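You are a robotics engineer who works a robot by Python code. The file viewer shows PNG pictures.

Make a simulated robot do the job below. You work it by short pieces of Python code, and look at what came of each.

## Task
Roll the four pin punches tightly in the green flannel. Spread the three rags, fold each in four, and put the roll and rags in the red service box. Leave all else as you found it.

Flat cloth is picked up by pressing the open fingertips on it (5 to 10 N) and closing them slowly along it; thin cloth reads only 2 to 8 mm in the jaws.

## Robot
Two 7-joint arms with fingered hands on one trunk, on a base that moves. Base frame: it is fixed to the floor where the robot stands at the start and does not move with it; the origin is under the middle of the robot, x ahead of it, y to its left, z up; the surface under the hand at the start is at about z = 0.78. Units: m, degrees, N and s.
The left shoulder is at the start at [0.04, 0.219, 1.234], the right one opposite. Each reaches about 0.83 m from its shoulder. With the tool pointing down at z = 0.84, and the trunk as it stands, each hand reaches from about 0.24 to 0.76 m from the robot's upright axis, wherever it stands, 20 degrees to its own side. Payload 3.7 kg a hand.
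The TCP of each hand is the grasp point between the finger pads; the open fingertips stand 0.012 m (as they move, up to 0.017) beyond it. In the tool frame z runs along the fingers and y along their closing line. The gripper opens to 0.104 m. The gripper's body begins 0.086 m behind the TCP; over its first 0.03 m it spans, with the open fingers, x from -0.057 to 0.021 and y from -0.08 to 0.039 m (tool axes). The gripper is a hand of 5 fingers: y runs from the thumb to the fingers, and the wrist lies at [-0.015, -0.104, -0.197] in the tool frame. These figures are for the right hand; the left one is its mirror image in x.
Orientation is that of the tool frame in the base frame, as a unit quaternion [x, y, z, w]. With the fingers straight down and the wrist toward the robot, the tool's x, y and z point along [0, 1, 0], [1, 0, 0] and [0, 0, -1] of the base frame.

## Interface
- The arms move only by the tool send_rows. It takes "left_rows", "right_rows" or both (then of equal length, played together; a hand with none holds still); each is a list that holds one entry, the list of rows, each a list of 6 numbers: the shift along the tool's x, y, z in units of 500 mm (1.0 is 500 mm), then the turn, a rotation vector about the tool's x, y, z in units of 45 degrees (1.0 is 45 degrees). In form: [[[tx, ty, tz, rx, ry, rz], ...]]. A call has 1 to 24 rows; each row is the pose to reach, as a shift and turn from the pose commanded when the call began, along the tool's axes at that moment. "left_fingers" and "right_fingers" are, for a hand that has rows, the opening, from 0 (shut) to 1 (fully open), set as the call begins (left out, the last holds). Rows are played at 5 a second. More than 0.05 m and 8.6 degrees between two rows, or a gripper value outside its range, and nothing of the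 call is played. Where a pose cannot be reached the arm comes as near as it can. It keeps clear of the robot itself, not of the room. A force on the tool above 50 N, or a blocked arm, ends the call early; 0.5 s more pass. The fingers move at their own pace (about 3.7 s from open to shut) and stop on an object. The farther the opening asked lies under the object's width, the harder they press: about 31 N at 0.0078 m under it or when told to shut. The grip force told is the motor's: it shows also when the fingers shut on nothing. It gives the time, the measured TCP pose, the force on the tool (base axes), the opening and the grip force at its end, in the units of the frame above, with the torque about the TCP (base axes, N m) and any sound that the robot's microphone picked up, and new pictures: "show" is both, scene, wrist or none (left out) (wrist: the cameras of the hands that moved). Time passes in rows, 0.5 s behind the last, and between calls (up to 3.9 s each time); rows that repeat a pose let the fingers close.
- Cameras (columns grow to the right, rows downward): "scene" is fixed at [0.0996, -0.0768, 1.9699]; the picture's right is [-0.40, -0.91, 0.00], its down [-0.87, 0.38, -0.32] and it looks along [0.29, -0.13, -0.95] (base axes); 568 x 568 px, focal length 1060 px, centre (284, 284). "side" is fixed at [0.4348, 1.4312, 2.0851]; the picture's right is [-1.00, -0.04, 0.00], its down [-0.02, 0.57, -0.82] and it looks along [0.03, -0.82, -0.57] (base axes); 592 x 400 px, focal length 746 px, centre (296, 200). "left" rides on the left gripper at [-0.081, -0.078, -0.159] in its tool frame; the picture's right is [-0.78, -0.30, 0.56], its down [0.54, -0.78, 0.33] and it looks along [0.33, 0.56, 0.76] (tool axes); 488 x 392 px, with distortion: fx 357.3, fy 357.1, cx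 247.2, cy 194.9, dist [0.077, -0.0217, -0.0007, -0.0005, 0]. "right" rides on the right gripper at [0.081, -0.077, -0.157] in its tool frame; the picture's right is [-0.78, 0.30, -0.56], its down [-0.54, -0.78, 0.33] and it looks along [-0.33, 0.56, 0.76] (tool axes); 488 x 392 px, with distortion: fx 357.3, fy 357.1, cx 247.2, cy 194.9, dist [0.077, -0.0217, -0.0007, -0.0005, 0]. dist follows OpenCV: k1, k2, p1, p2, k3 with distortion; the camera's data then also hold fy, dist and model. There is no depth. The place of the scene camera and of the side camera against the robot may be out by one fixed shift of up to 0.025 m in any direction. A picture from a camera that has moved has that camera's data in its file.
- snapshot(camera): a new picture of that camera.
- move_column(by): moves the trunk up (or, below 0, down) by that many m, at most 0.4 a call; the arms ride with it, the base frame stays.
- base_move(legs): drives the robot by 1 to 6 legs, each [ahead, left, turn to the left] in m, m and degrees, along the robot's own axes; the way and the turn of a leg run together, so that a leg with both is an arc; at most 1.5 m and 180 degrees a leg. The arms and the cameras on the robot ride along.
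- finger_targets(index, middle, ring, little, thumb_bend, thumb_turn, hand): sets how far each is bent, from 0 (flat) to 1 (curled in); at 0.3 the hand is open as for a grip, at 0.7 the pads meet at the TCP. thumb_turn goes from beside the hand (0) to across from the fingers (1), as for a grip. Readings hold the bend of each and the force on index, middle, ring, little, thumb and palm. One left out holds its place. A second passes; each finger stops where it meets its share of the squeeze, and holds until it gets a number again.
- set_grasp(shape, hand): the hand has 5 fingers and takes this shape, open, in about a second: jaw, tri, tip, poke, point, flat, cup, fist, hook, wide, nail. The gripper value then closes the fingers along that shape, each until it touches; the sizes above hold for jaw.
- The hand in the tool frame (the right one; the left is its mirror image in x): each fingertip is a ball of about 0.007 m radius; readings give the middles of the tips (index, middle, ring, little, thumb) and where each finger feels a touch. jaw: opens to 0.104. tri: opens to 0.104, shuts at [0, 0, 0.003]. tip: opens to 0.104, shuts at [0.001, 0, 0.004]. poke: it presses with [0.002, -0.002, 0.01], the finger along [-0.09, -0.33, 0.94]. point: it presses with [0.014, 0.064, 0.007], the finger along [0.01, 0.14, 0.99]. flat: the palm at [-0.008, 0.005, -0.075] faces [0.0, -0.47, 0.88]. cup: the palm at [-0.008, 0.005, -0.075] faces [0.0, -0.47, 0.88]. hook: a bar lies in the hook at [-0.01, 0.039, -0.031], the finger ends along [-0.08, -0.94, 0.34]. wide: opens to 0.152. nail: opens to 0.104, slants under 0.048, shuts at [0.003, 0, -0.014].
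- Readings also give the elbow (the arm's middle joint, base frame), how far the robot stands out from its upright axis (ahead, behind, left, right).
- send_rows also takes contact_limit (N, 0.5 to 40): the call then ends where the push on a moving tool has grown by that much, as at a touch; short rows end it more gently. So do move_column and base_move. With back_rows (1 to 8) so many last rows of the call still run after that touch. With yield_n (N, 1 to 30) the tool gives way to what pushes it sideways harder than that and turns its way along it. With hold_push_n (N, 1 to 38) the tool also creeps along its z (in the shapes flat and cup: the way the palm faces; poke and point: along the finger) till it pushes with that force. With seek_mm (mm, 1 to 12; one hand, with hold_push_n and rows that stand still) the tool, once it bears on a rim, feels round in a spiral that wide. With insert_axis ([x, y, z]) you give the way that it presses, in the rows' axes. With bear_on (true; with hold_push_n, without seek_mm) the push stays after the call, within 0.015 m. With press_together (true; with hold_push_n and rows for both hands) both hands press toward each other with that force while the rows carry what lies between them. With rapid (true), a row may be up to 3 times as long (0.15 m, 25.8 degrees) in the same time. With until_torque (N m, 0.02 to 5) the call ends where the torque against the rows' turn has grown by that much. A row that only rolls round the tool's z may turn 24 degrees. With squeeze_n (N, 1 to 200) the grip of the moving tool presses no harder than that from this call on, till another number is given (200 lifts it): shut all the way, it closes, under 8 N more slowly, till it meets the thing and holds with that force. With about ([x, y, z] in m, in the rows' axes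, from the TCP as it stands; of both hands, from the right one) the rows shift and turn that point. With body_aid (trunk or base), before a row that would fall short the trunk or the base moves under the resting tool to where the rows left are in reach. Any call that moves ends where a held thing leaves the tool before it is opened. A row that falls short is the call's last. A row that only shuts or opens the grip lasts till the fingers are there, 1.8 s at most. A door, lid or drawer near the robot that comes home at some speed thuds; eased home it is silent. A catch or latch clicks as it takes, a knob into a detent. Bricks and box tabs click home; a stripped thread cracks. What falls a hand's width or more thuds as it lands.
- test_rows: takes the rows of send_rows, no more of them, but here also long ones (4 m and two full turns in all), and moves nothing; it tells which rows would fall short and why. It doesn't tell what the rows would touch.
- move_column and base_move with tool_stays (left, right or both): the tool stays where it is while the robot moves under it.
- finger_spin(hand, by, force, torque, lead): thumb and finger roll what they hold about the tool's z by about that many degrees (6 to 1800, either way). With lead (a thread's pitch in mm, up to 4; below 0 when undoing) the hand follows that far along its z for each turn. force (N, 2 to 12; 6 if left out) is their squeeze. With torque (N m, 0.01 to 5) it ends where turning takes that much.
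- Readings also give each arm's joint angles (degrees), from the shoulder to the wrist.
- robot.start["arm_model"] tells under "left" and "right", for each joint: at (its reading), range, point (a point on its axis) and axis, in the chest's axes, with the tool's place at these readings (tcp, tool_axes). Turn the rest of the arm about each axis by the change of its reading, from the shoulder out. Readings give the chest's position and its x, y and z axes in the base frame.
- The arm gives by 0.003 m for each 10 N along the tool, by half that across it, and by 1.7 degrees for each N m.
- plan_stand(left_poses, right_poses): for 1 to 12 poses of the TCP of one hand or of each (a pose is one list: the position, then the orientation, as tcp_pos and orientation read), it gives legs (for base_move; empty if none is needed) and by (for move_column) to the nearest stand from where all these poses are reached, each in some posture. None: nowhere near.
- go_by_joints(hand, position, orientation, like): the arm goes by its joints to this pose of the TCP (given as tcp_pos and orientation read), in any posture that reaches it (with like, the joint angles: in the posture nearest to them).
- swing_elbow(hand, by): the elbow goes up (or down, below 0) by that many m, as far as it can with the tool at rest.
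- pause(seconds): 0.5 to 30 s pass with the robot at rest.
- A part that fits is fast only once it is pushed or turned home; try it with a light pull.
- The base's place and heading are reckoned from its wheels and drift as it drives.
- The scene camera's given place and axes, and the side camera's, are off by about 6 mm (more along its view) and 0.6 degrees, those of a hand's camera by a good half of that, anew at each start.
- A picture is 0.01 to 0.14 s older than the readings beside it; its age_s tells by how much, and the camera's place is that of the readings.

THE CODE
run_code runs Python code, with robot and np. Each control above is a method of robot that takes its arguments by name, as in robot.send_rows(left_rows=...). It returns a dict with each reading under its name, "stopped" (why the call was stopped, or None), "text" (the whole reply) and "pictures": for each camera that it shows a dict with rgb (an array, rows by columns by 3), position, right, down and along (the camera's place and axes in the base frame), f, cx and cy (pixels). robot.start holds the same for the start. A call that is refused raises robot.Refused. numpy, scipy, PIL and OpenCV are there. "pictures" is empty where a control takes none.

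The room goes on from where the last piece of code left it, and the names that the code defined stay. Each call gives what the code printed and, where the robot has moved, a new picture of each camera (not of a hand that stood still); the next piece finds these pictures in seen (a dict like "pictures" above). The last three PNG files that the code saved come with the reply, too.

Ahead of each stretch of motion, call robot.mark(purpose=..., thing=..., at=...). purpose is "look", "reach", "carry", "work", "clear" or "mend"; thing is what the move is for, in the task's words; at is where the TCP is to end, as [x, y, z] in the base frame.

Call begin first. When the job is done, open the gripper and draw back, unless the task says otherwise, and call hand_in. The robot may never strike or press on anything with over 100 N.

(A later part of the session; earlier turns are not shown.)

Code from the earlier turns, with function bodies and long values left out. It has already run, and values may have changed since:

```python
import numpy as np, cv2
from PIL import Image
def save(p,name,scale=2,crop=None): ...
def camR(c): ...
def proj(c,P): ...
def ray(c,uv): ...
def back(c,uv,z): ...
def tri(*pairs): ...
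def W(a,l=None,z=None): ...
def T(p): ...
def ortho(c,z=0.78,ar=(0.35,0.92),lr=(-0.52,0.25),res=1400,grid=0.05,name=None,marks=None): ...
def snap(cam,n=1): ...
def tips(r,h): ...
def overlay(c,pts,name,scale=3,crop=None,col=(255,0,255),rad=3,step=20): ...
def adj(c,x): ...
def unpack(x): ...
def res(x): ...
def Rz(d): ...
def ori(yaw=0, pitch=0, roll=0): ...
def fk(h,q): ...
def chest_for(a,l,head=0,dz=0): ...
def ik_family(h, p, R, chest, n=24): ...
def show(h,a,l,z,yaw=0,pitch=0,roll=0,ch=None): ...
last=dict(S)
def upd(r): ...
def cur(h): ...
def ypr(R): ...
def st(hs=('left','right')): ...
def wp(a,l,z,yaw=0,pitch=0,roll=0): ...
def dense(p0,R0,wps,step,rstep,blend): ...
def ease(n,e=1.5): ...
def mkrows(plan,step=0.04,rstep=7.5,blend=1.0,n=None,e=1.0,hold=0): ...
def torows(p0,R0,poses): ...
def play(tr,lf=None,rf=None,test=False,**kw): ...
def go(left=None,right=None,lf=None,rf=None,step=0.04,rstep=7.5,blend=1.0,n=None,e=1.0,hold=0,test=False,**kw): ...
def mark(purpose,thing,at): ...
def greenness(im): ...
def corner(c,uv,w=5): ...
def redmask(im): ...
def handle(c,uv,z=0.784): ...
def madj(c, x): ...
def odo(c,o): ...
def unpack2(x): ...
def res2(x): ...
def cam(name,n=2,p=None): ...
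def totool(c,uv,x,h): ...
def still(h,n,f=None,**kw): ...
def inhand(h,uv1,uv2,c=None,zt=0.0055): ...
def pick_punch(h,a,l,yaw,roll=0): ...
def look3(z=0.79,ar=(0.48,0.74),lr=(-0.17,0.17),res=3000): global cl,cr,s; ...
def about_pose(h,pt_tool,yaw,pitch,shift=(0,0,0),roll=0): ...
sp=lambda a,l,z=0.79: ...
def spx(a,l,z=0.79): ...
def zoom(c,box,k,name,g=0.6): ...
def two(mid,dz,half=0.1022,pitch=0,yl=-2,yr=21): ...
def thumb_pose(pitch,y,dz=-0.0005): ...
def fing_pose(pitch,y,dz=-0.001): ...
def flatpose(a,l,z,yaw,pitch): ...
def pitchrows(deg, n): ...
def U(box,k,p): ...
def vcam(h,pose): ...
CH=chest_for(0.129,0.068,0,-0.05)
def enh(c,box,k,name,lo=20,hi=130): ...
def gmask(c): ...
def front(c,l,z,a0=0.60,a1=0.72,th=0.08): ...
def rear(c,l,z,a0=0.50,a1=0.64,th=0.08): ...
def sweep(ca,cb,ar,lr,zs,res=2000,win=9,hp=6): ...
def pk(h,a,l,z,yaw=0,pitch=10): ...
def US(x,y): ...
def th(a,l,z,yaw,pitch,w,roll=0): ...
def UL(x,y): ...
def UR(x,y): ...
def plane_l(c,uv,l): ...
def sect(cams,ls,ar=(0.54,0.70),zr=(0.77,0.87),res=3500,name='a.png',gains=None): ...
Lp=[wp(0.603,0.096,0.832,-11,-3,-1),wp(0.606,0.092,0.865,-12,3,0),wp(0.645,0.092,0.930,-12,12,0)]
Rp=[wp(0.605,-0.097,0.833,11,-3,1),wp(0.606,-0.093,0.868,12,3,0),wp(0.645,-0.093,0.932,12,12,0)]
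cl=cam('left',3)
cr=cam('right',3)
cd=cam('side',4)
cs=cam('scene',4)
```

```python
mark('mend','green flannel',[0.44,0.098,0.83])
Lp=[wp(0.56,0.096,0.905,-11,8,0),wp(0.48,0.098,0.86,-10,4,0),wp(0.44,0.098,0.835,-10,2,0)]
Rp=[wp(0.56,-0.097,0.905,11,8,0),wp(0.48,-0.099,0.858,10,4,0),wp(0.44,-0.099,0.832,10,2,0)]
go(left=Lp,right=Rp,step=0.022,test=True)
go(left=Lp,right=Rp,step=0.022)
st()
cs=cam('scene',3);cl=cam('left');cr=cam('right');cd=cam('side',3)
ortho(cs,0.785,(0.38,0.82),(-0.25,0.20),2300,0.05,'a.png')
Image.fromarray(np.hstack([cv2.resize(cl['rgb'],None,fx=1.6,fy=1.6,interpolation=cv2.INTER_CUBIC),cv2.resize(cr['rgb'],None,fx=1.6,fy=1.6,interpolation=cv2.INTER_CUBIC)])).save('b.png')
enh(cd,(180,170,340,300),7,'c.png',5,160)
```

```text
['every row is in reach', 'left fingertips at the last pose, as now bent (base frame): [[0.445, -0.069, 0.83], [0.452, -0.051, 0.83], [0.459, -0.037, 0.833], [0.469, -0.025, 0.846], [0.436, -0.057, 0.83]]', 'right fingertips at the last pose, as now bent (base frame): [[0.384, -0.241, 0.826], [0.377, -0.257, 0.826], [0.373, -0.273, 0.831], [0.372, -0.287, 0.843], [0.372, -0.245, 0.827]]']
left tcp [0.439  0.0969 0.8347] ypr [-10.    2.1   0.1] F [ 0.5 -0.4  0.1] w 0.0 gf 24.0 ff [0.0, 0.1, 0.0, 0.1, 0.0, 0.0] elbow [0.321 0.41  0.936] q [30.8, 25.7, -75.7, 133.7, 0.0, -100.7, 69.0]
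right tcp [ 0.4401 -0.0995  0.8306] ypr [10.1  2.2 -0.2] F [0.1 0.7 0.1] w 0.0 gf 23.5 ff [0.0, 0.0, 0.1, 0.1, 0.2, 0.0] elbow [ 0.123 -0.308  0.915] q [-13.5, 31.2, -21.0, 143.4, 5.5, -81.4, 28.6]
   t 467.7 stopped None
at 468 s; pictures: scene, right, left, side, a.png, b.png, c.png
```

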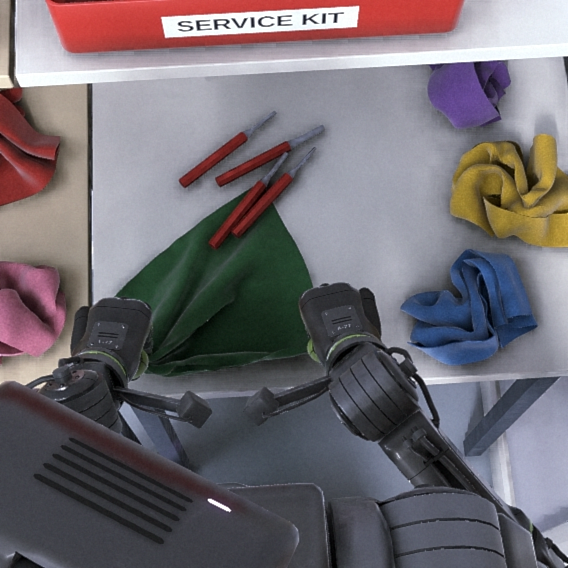

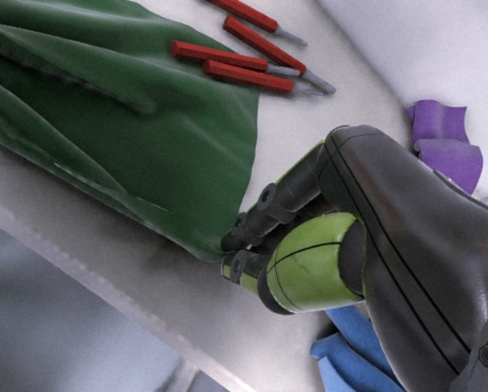

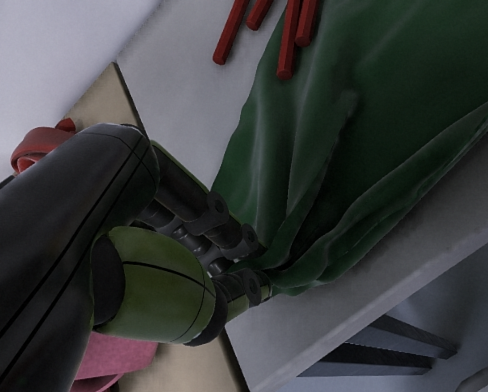

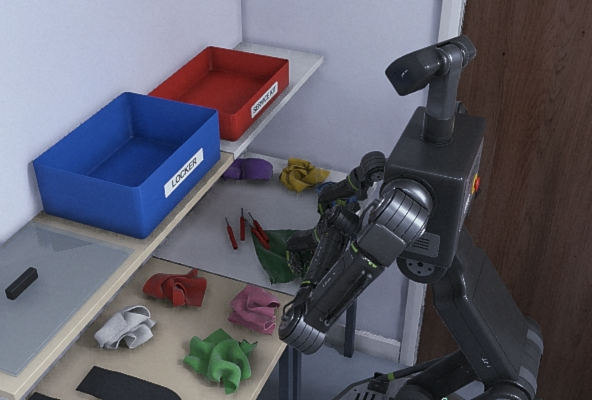

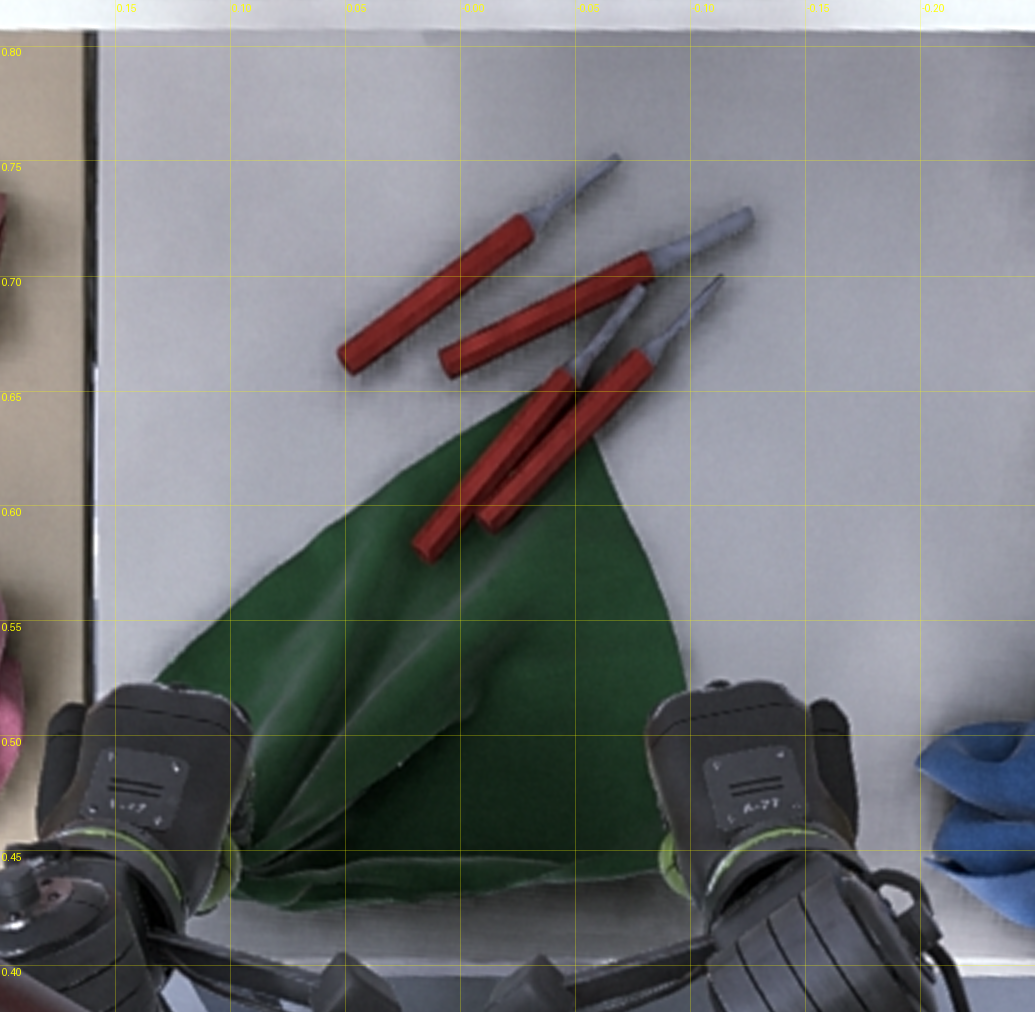

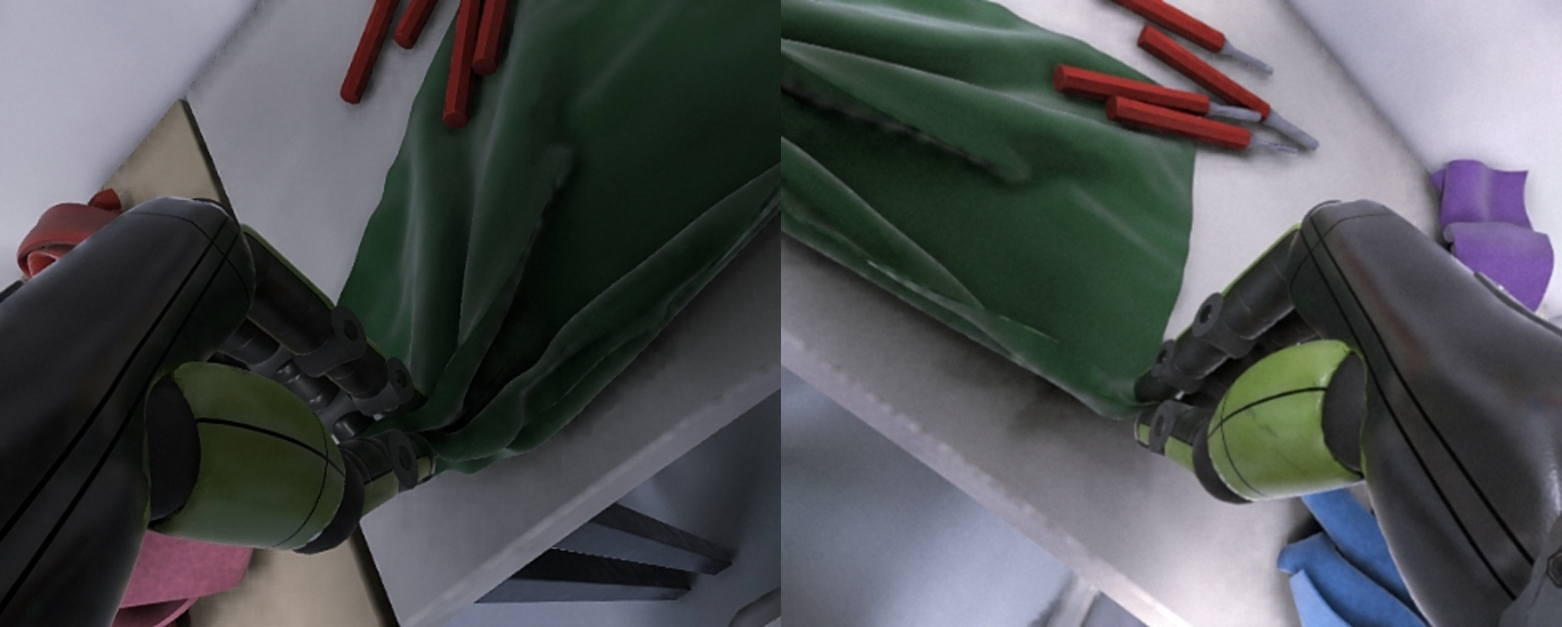

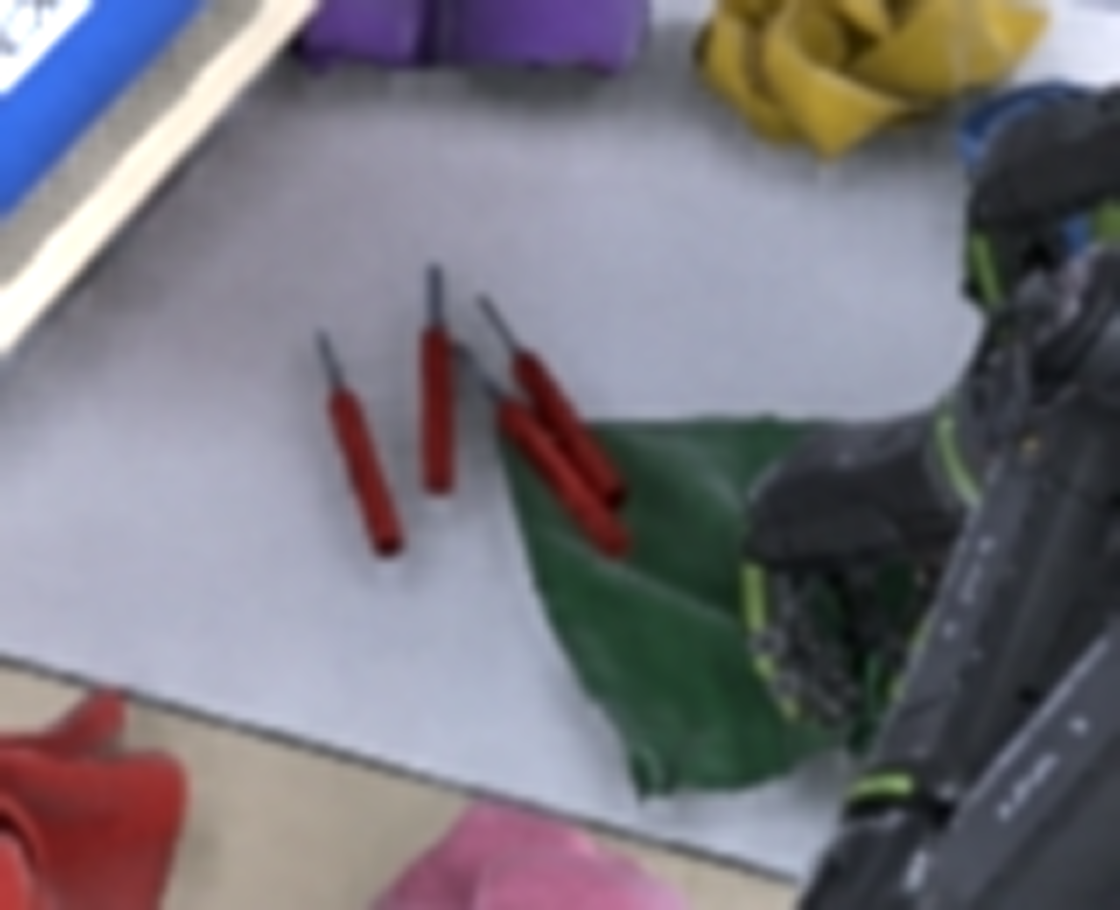

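```python
mark('clear','green flannel',[0.47,0.12,0.87])
still('left',4,0.3)
go(left=[wp(0.447,0.105,0.86,-10,2,0),wp(0.50,0.135,0.885,-15,5,0)],lf=0.3,step=0.02)
st()
cs=cam('scene',3);cl=cam('left');cr=cam('right');cd=cam('side',3)
ortho(cs,0.785,(0.38,0.82),(-0.25,0.20),2300,0.05,'a.png')
enh(cl,(100,0,488,392),2.6,'b.png',0,100)
enh(cr,(0,0,388,392),2.6,'c.png',0,120)
```

```text
left tcp [0.5006 0.1349 0.8852] ypr [-14.7   4.8   0.1] F [-0.  -0.2  0.1] w 0.0312 gf 0.0 ff [0.0, 0.0, 0.1, 0.1, 0.0, 0.0] elbow [0.341 0.453 0.978] q [38.5, 34.3, -64.8, 135.2, 15.0, -93.0, 60.6]
right tcp [ 0.4404 -0.0993  0.8307] ypr [10.1  2.2 -0.2] F [0.  0.8 0. ] w 0.0 gf 23.7 ff [0.1, 0.0, 0.1, 0.0, 0.1, 0.0] elbow [ 0.125 -0.308  0.914] q [-13.4, 31.2, -21.0, 143.5, 5.6, -81.5, 28.6]
   t 472.0 stopped None
at 472 s; pictures: scene, left, side, a.png, b.png, c.png
```

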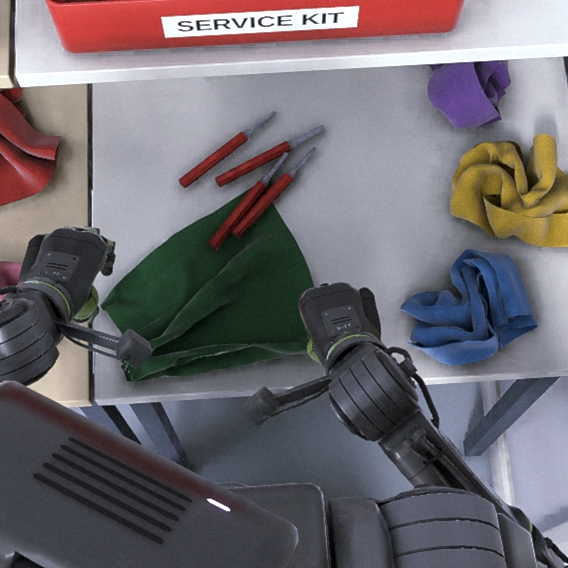

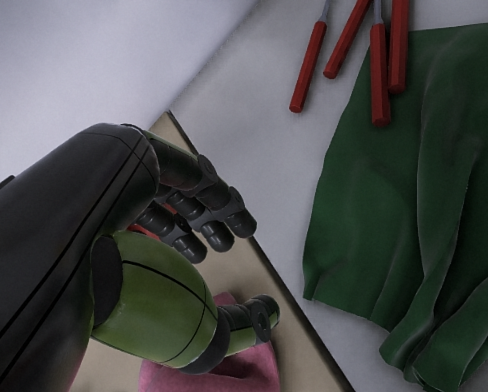

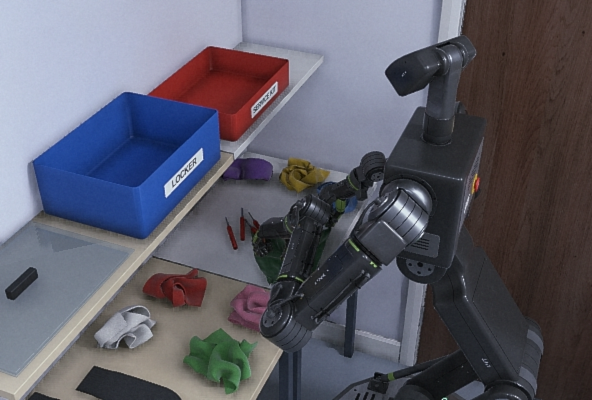

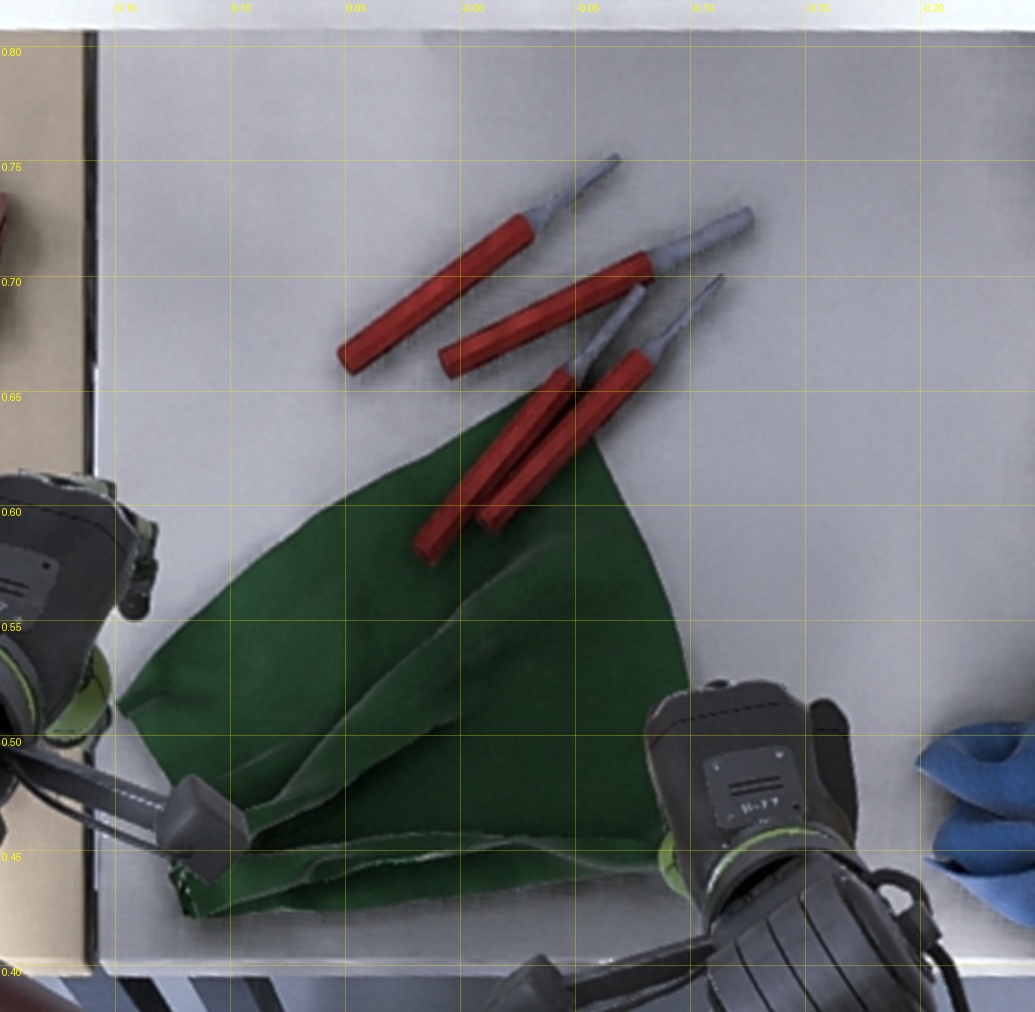

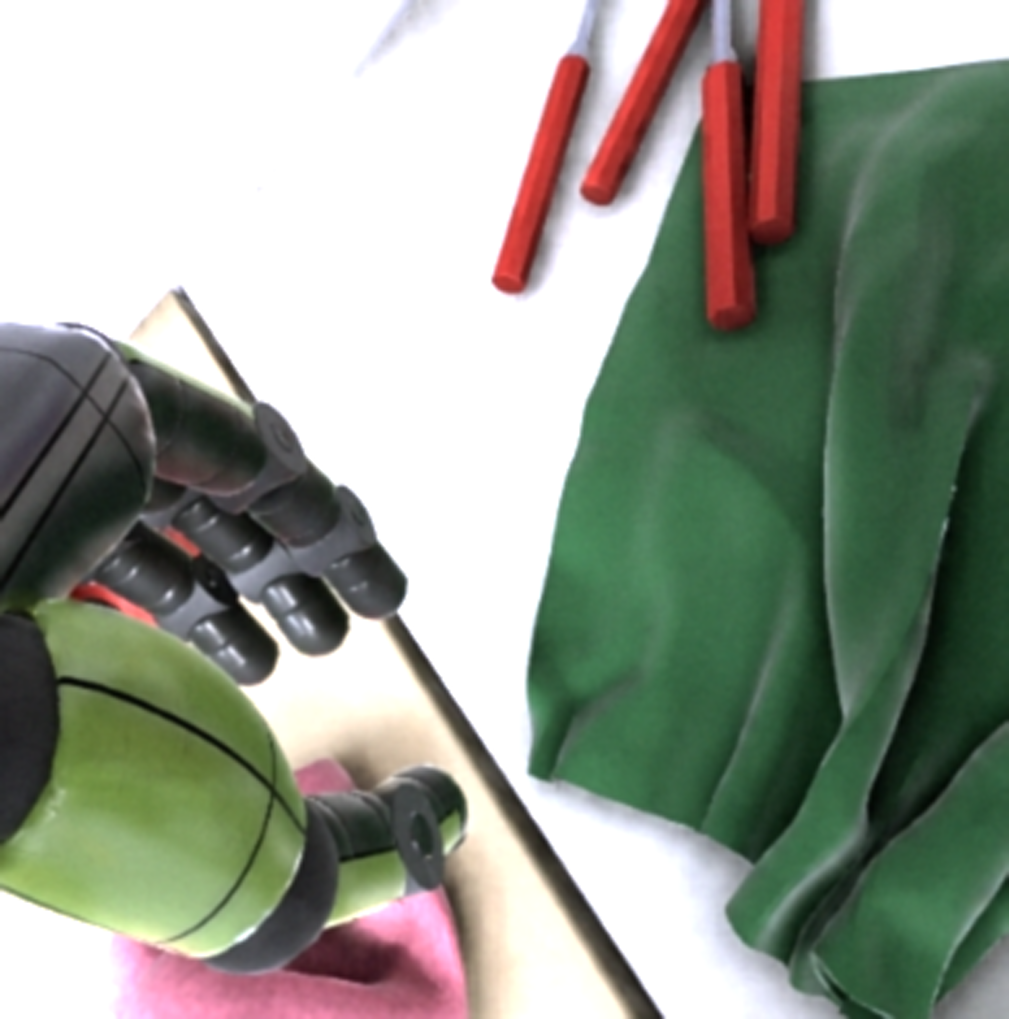

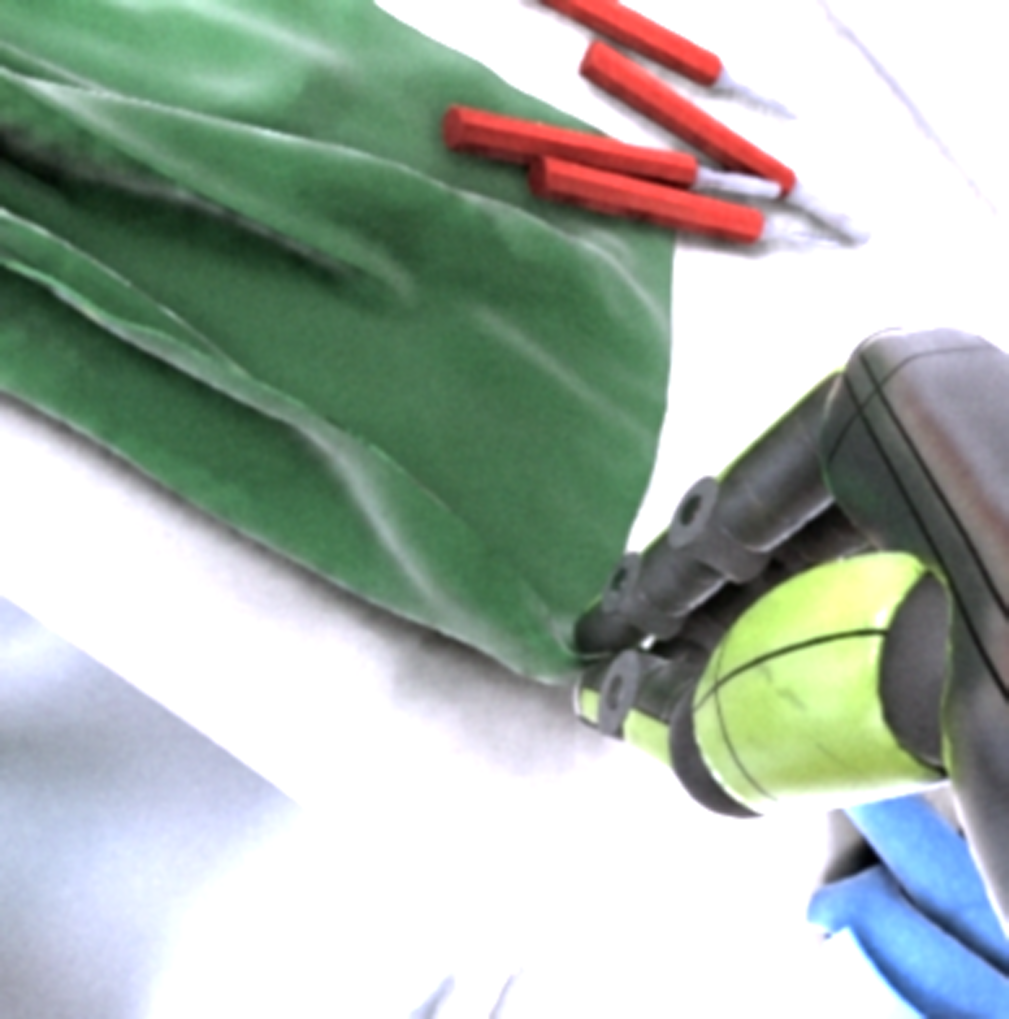

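```python
Rp=[wp(0.44,-0.09,0.84,25,8,0),wp(0.44,0.04,0.85,55,20,0),wp(0.433,0.085,0.825,62,22,0),wp(0.433,0.088,0.800,62,22,0)+(0.008,)]
Lp=[wp(0.53,0.135,0.87,-35,10,0),wp(0.535,0.118,0.84,-50,14,0),wp(0.532,0.108,0.815,-52,14,0),wp(0.532,0.108,0.7995,-52,14,0)+(0.008,)]
for (pl,Rl,*_),(pr,Rr,*_) in zip(Lp,Rp):
    print('cams',T(pl+Rl@np.array([-0.081,-0.078,-0.159])).round(3),T(pr+Rr@np.array([0.081,-0.077,-0.157])).round(3),'wrists',T(pl+Rl@np.array([0.015,-0.104,-0.197])).round(3),T(pr+Rr@np.array([-0.015,-0.104,-0.197])).round(3))
go(left=Lp,right=Rp,test=True)
show('right',0.433,0.088,0.80,62,22,0,CH);show('left',0.532,0.108,0.80,-52,14,0,CH);show('left',0.65,0.108,0.80,-40,10,0,CH)
```

```text
cams [0.398 0.129 1.013] [ 0.317 -0.058  0.985] wrists [0.427 0.226 1.046] [ 0.328 -0.159  1.021]
cams [0.4   0.153 0.975] [ 0.301 -0.017  0.971] wrists [0.451 0.241 1.006] [ 0.358 -0.104  1.   ]
cams [0.398 0.148 0.95 ] [0.3   0.008 0.942] wrists [0.452 0.234 0.981] [ 0.366 -0.072  0.969]
cams [0.398 0.148 0.935] [0.3   0.011 0.917] wrists [0.452 0.234 0.965] [ 0.366 -0.069  0.944]
['every row is in reach', 'left fingertips at the last pose, as now bent (base frame): [[0.537, -0.107, 0.801], [0.553, -0.102, 0.801], [0.569, -0.096, 0.805], [0.582, -0.091, 0.817], [0.529, -0.062, 0.791]]', 'right fingertips at the last pose, as now bent (base frame): [[0.437, -0.058, 0.798], [0.446, -0.074, 0.797], [0.455, -0.088, 0.801], [0.462, -0.1, 0.813], [0.433, -0.07, 0.796]]']
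right (0.433, 0.088, 0.8, 62, 22, 0)
    0 [-16.   6. -21. 124.  39. -62. -44.] [ 0.102 -0.177  0.875] [ 0.366 -0.07   0.944]
    15 [-10.  18. -30. 124.  38. -53. -31.] [ 0.133 -0.237  0.881] [ 0.366 -0.07   0.944]
    30 [ -2.  28. -42. 124.  34. -45. -17.] [ 0.175 -0.287  0.898] [ 0.366 -0.07   0.944]
    45 [  9.  36. -55. 124.  27. -38.   1.] [ 0.223 -0.326  0.925] [ 0.366 -0.07   0.944]
    60 [ 24.  42. -73. 124.  15. -33.  23.] [ 0.276 -0.349  0.961] [ 0.366 -0.07   0.944]
    75 [ 41.  44. -92. 124.  -0. -31.  49.] [ 0.329 -0.355  1.002] [ 0.366 -0.07   0.944]
    90 [  58.   41. -112.  124.  -16.  -33.   74.] [ 0.379 -0.344  1.047] [ 0.366 -0.07   0.944]
left (0.532, 0.108, 0.8, -52, 14, 0)
    0 [ -1.   0. -11. 115.  32. -74. -39.] [0.181 0.286 0.866] [0.452 0.235 0.966]
    15 [  2.  12. -20. 115.  36. -66. -28.] [0.197 0.347 0.873] [0.452 0.235 0.966]
    30 [  7.  23. -30. 115.  38. -59. -16.] [0.223 0.403 0.893] [0.452 0.235 0.966]
    45 [ 15.  33. -43. 115.  37. -51.  -3.] [0.256 0.449 0.924] [0.452 0.235 0.966]
    60 [ 27.  41. -59. 115.  35. -43.  12.] [0.293 0.481 0.965] [0.452 0.235 0.966]
    75 [ 43.  45. -78. 115.  28. -36.  29.] [0.333 0.499 1.012] [0.452 0.235 0.966]
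    90 [ 60.  45. -99. 115.  17. -31.  51.] [0.372 0.5   1.063] [0.452 0.235 0.966]
left (0.65, 0.108, 0.8, -40, 10, 0)
    0 [ 17.  -3. -11.  94.  22. -70. -28.] [0.281 0.265 0.888] [0.555 0.208 0.976]
    15 [ 20.   7. -22.  94.  27. -65. -17.] [0.295 0.317 0.894] [0.555 0.208 0.976]
    30 [ 25.  16. -34.  94.  32. -59.  -6.] [0.315 0.364 0.912] [0.555 0.208 0.976]
    45 [ 32.  24. -47.  94.  35. -53.   6.] [0.339 0.403 0.942] [0.555 0.208 0.976]
    60 [ 42.  30. -62.  94.  37. -46.  18.] [0.365 0.432 0.98 ] [0.555 0.208 0.976]
    75 [ 54.  34. -79.  94.  37. -39.  31.] [0.392 0.447 1.025] [0.555 0.208 0.976]
    90 [ 66.  34. -97.  94.  34. -33.  47.] [0.419 0.449 1.072] [0.555 0.208 0.976]
at 472 s; pictures: scene, side
```

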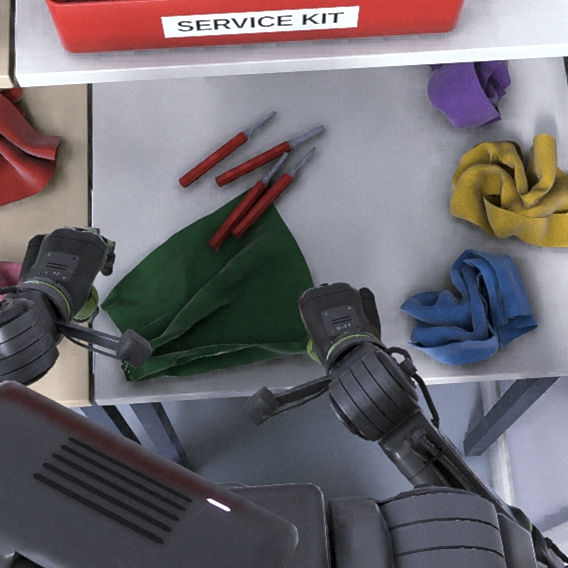

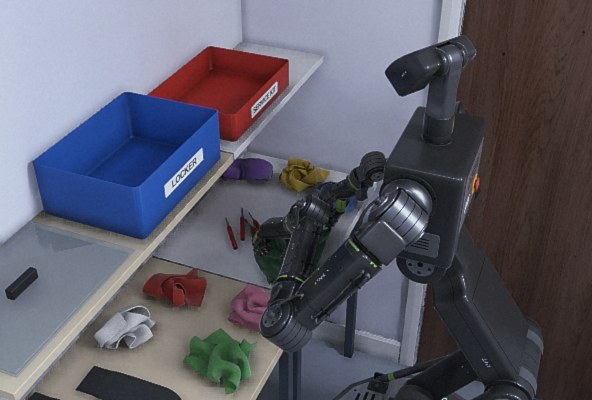

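```python
mark('mend','green flannel',[0.432,-0.10,0.80])
go(right=[wp(0.434,-0.101,0.803,10,2,0)],step=0.015)
still('right',3,0.15)
Rp=[wp(0.432,-0.101,0.835,14,5,0),wp(0.44,0.03,0.85,52,19,-5),wp(0.431,0.087,0.825,62,22,-8),wp(0.431,0.090,0.798,62,22,-8)+(0.008,)]
Lp=[wp(0.53,0.135,0.87,-35,10,0),wp(0.535,0.118,0.84,-50,14,0),wp(0.532,0.108,0.815,-52,14,0),wp(0.532,0.108,0.7985,-52,14,0)+(0.008,)]
mark('reach','green flannel',[0.431,0.09,0.795])
go(right=[Rp[0]],step=0.02)
go(left=Lp,right=Rp[1:],lf=0.0,rf=0.0,step=0.035,squeeze_n=10)
still(['left','right'],3,None,hold_push_n=5)
st()
cs=cam('scene',3);cl=cam('left');cr=cam('right')
ortho(cs,0.785,(0.38,0.82),(-0.25,0.20),2300,0.05,'a.png')
enh(cl,(100,0,488,392),2.6,'b.png',0,100)
enh(cr,(0,0,388,392),2.6,'c.png',0,120)
```

```text
left tcp [0.5326 0.107  0.7935] ypr [-52.1  14.2   0.1] F [0.2 0.3 0.6] w 0.0 gf 10.3 ff [0.0, 0.0, 0.0, 0.1, 0.0, 0.1] elbow [0.32  0.493 0.998] q [38.1, 43.4, -73.5, 113.5, 29.8, -36.2, 24.0]
right tcp [0.4331 0.0922 0.7943] ypr [62.  21.8 -8.2] F [-0.1 -0.   2.9] w 0.0 gf 9.7 ff [0.0, 0.1, 0.0, 0.0, 0.0, 0.0] elbow [ 0.179 -0.295  0.904] q [-0.7, 29.9, -49.6, 125.3, 14.4, -41.4, -4.0]
   t 480.1 stopped None
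at 480 s; pictures: scene, right, left, side, a.png, b.png, c.png
```

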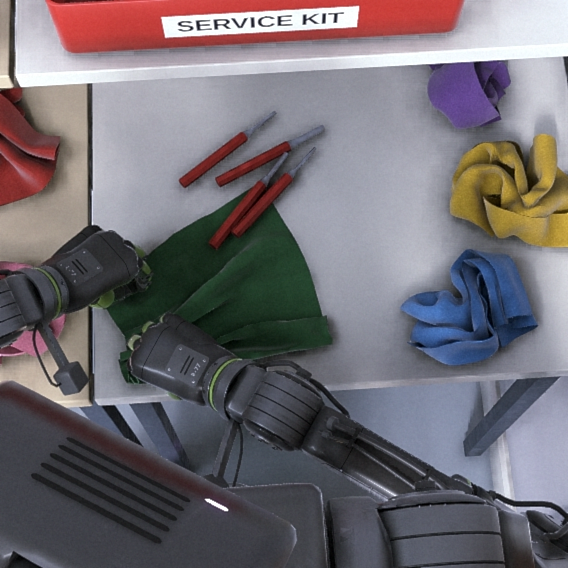

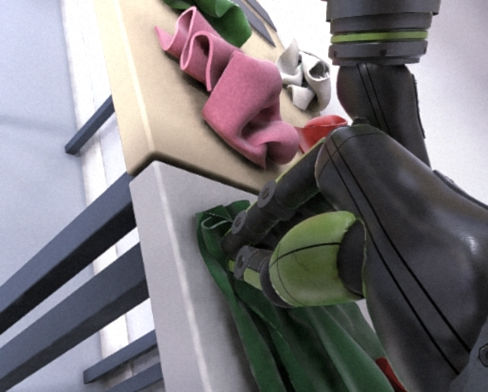

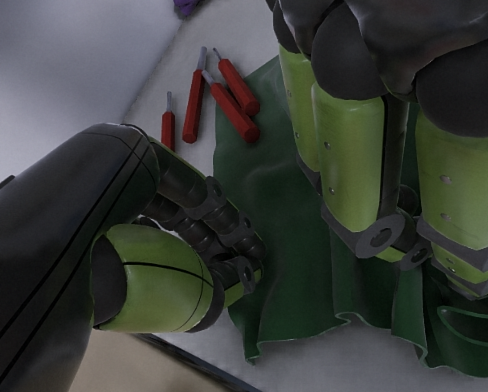

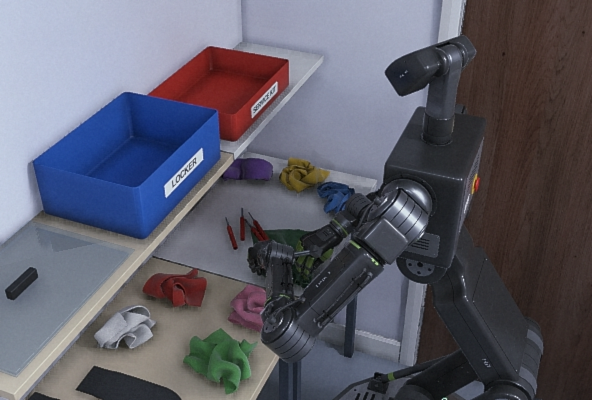

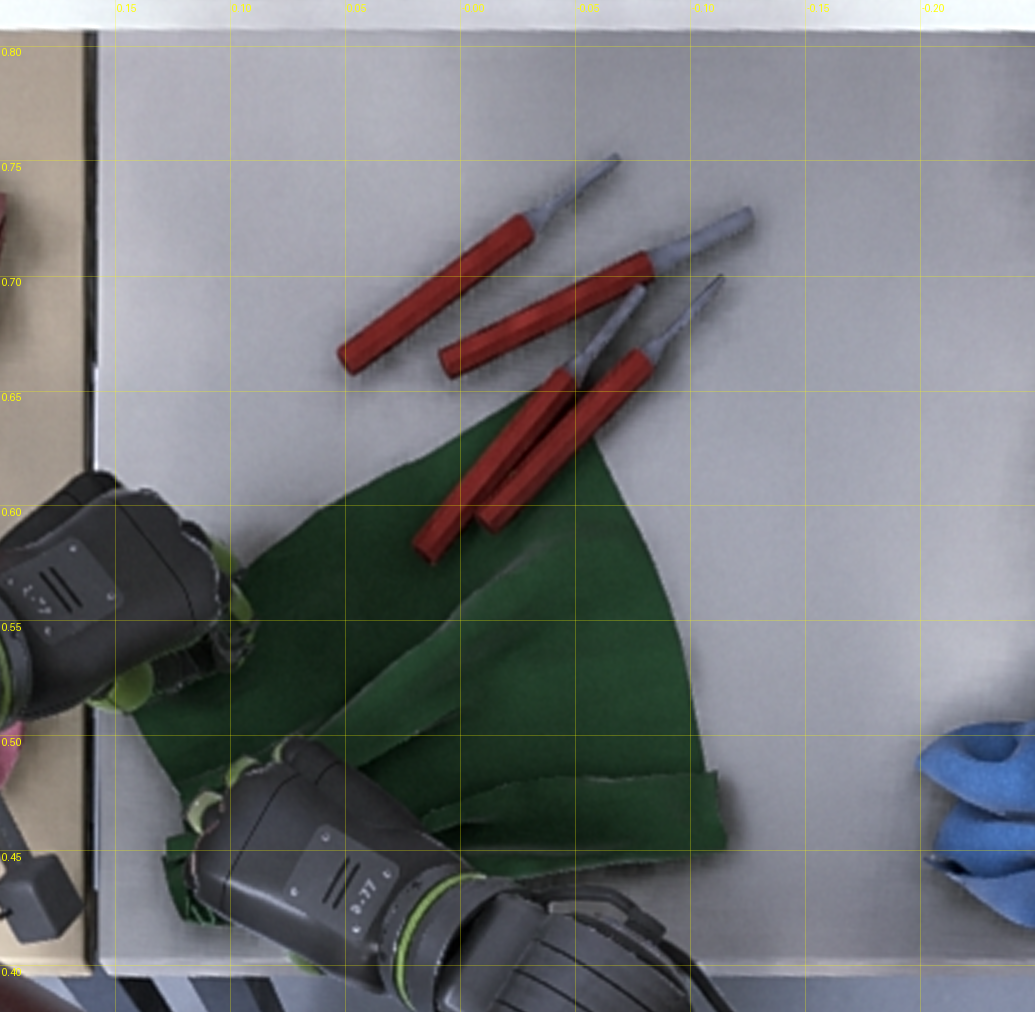

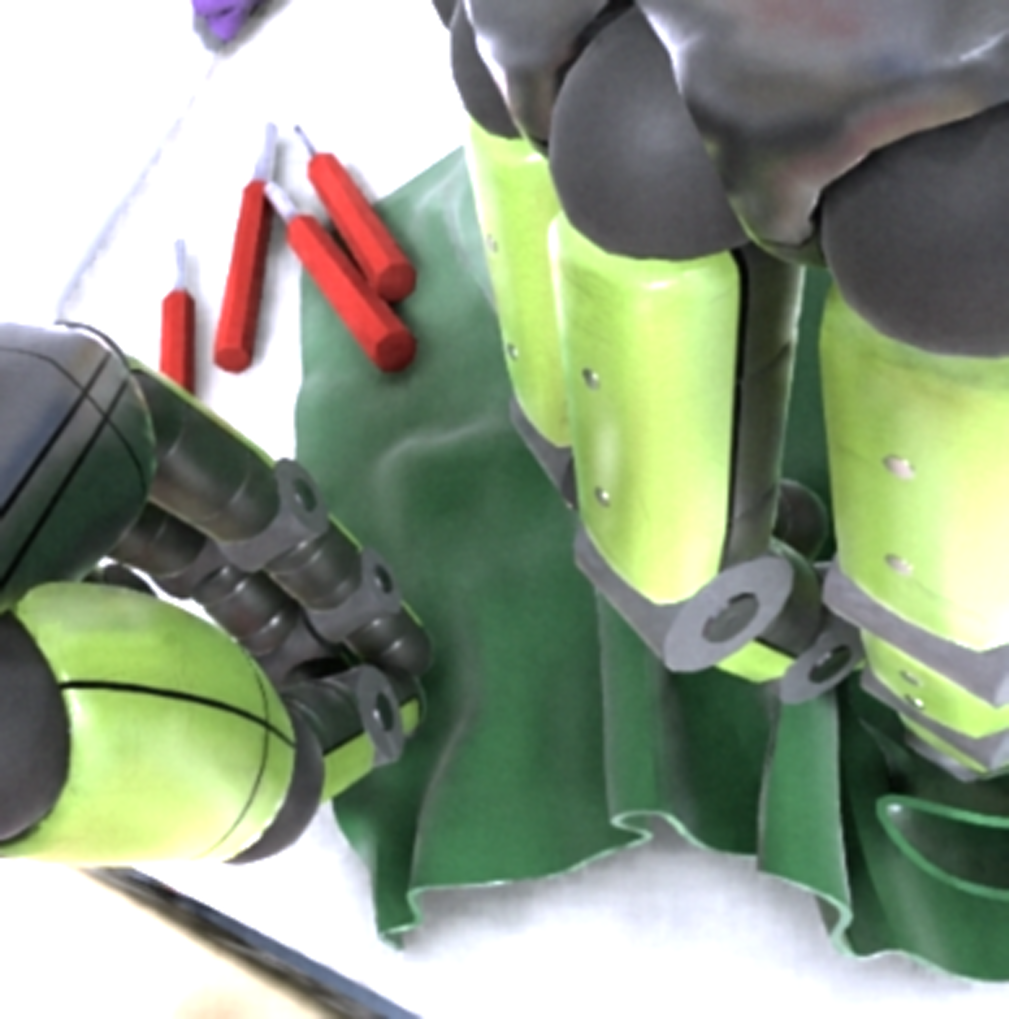

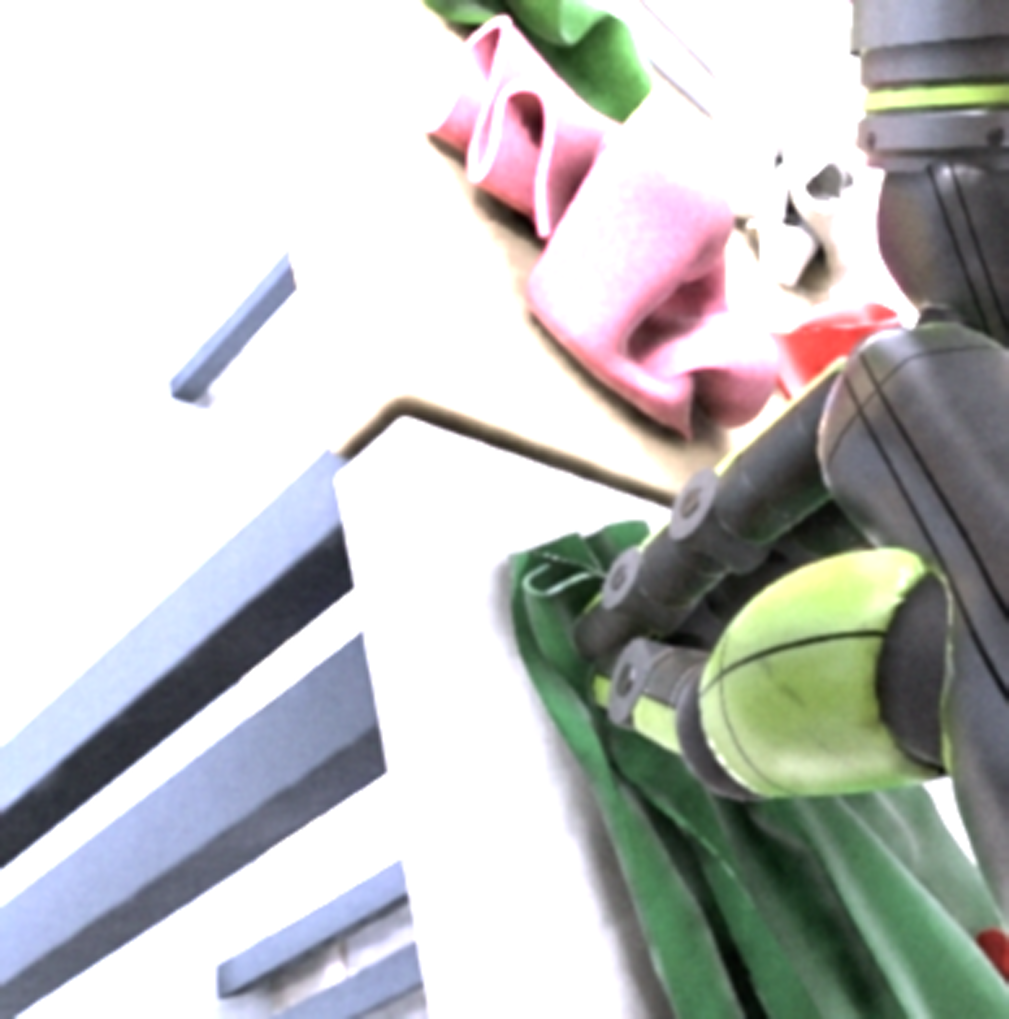

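```python
mark('mend','green flannel',[0.635,0.085,0.793])
still(['left','right'],3,None,hold_push_n=5);st()
zl=T(cur('left')[0])[2];pr,Rr=cur('right')
go(left=[wp(0.565,0.108,zl,-66,14,0),wp(0.60,0.10,zl,-68,14,0),wp(0.637,0.086,zl,-66,14,0)],right=[(pr,Rr)],step=0.012,hold_push_n=5)
st()
cs=cam('scene',3);cl=cam('left');cr=cam('right')
ortho(cs,0.785,(0.38,0.82),(-0.25,0.20),2300,0.05,'a.png')
enh(cl,(100,0,488,392),2.6,'b.png',0,100)
enh(cr,(100,130,488,392),2.6,'c.png',0,140)
```

```text
left tcp [0.5332 0.106  0.793 ] ypr [-52.2  14.4   0.1] F [-0.6  0.8  5.4] w 0.0 gf 9.6 ff [0.0, 0.0, 0.0, 0.0, 0.0, 0.0] elbow [0.32  0.493 0.997] q [38.1, 43.1, -73.4, 113.1, 29.7, -35.9, 23.9]
right tcp [0.4329 0.0925 0.7932] ypr [62.  21.8 -8.3] F [0.  0.  3.5] w 0.0 gf 10.0 ff [0.0, 0.0, 0.0, 0.1, 0.0, 0.1] elbow [ 0.179 -0.294  0.904] q [-0.7, 29.9, -49.6, 125.0, 14.4, -41.2, -4.1]
   t 480.9 stopped None
left tcp [0.6369 0.086  0.7928] ypr [-66.1  13.7  -0.2] F [-0.2  0.5  1.6] w 0.0 gf 10.1 ff [0.1, 0.0, 0.0, 0.0, 0.1, 0.0] elbow [0.412 0.441 1.055] q [62.0, 32.0, -90.1, 82.8, 91.2, -24.4, -29.4]
right tcp [0.4341 0.093  0.7919] ypr [62.  22.  -8.2] F [-0.  -0.8  5.4] w 0.0 gf 10.3 ff [0.0, 0.1, 0.1, 0.0, 0.1, 0.0] elbow [ 0.179 -0.294  0.903] q [-0.7, 29.8, -49.7, 124.8, 14.3, -40.8, -4.2]
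   t 483.4 stopped None
at 484 s; pictures: scene, left, side, a.png, b.png, c.png
```

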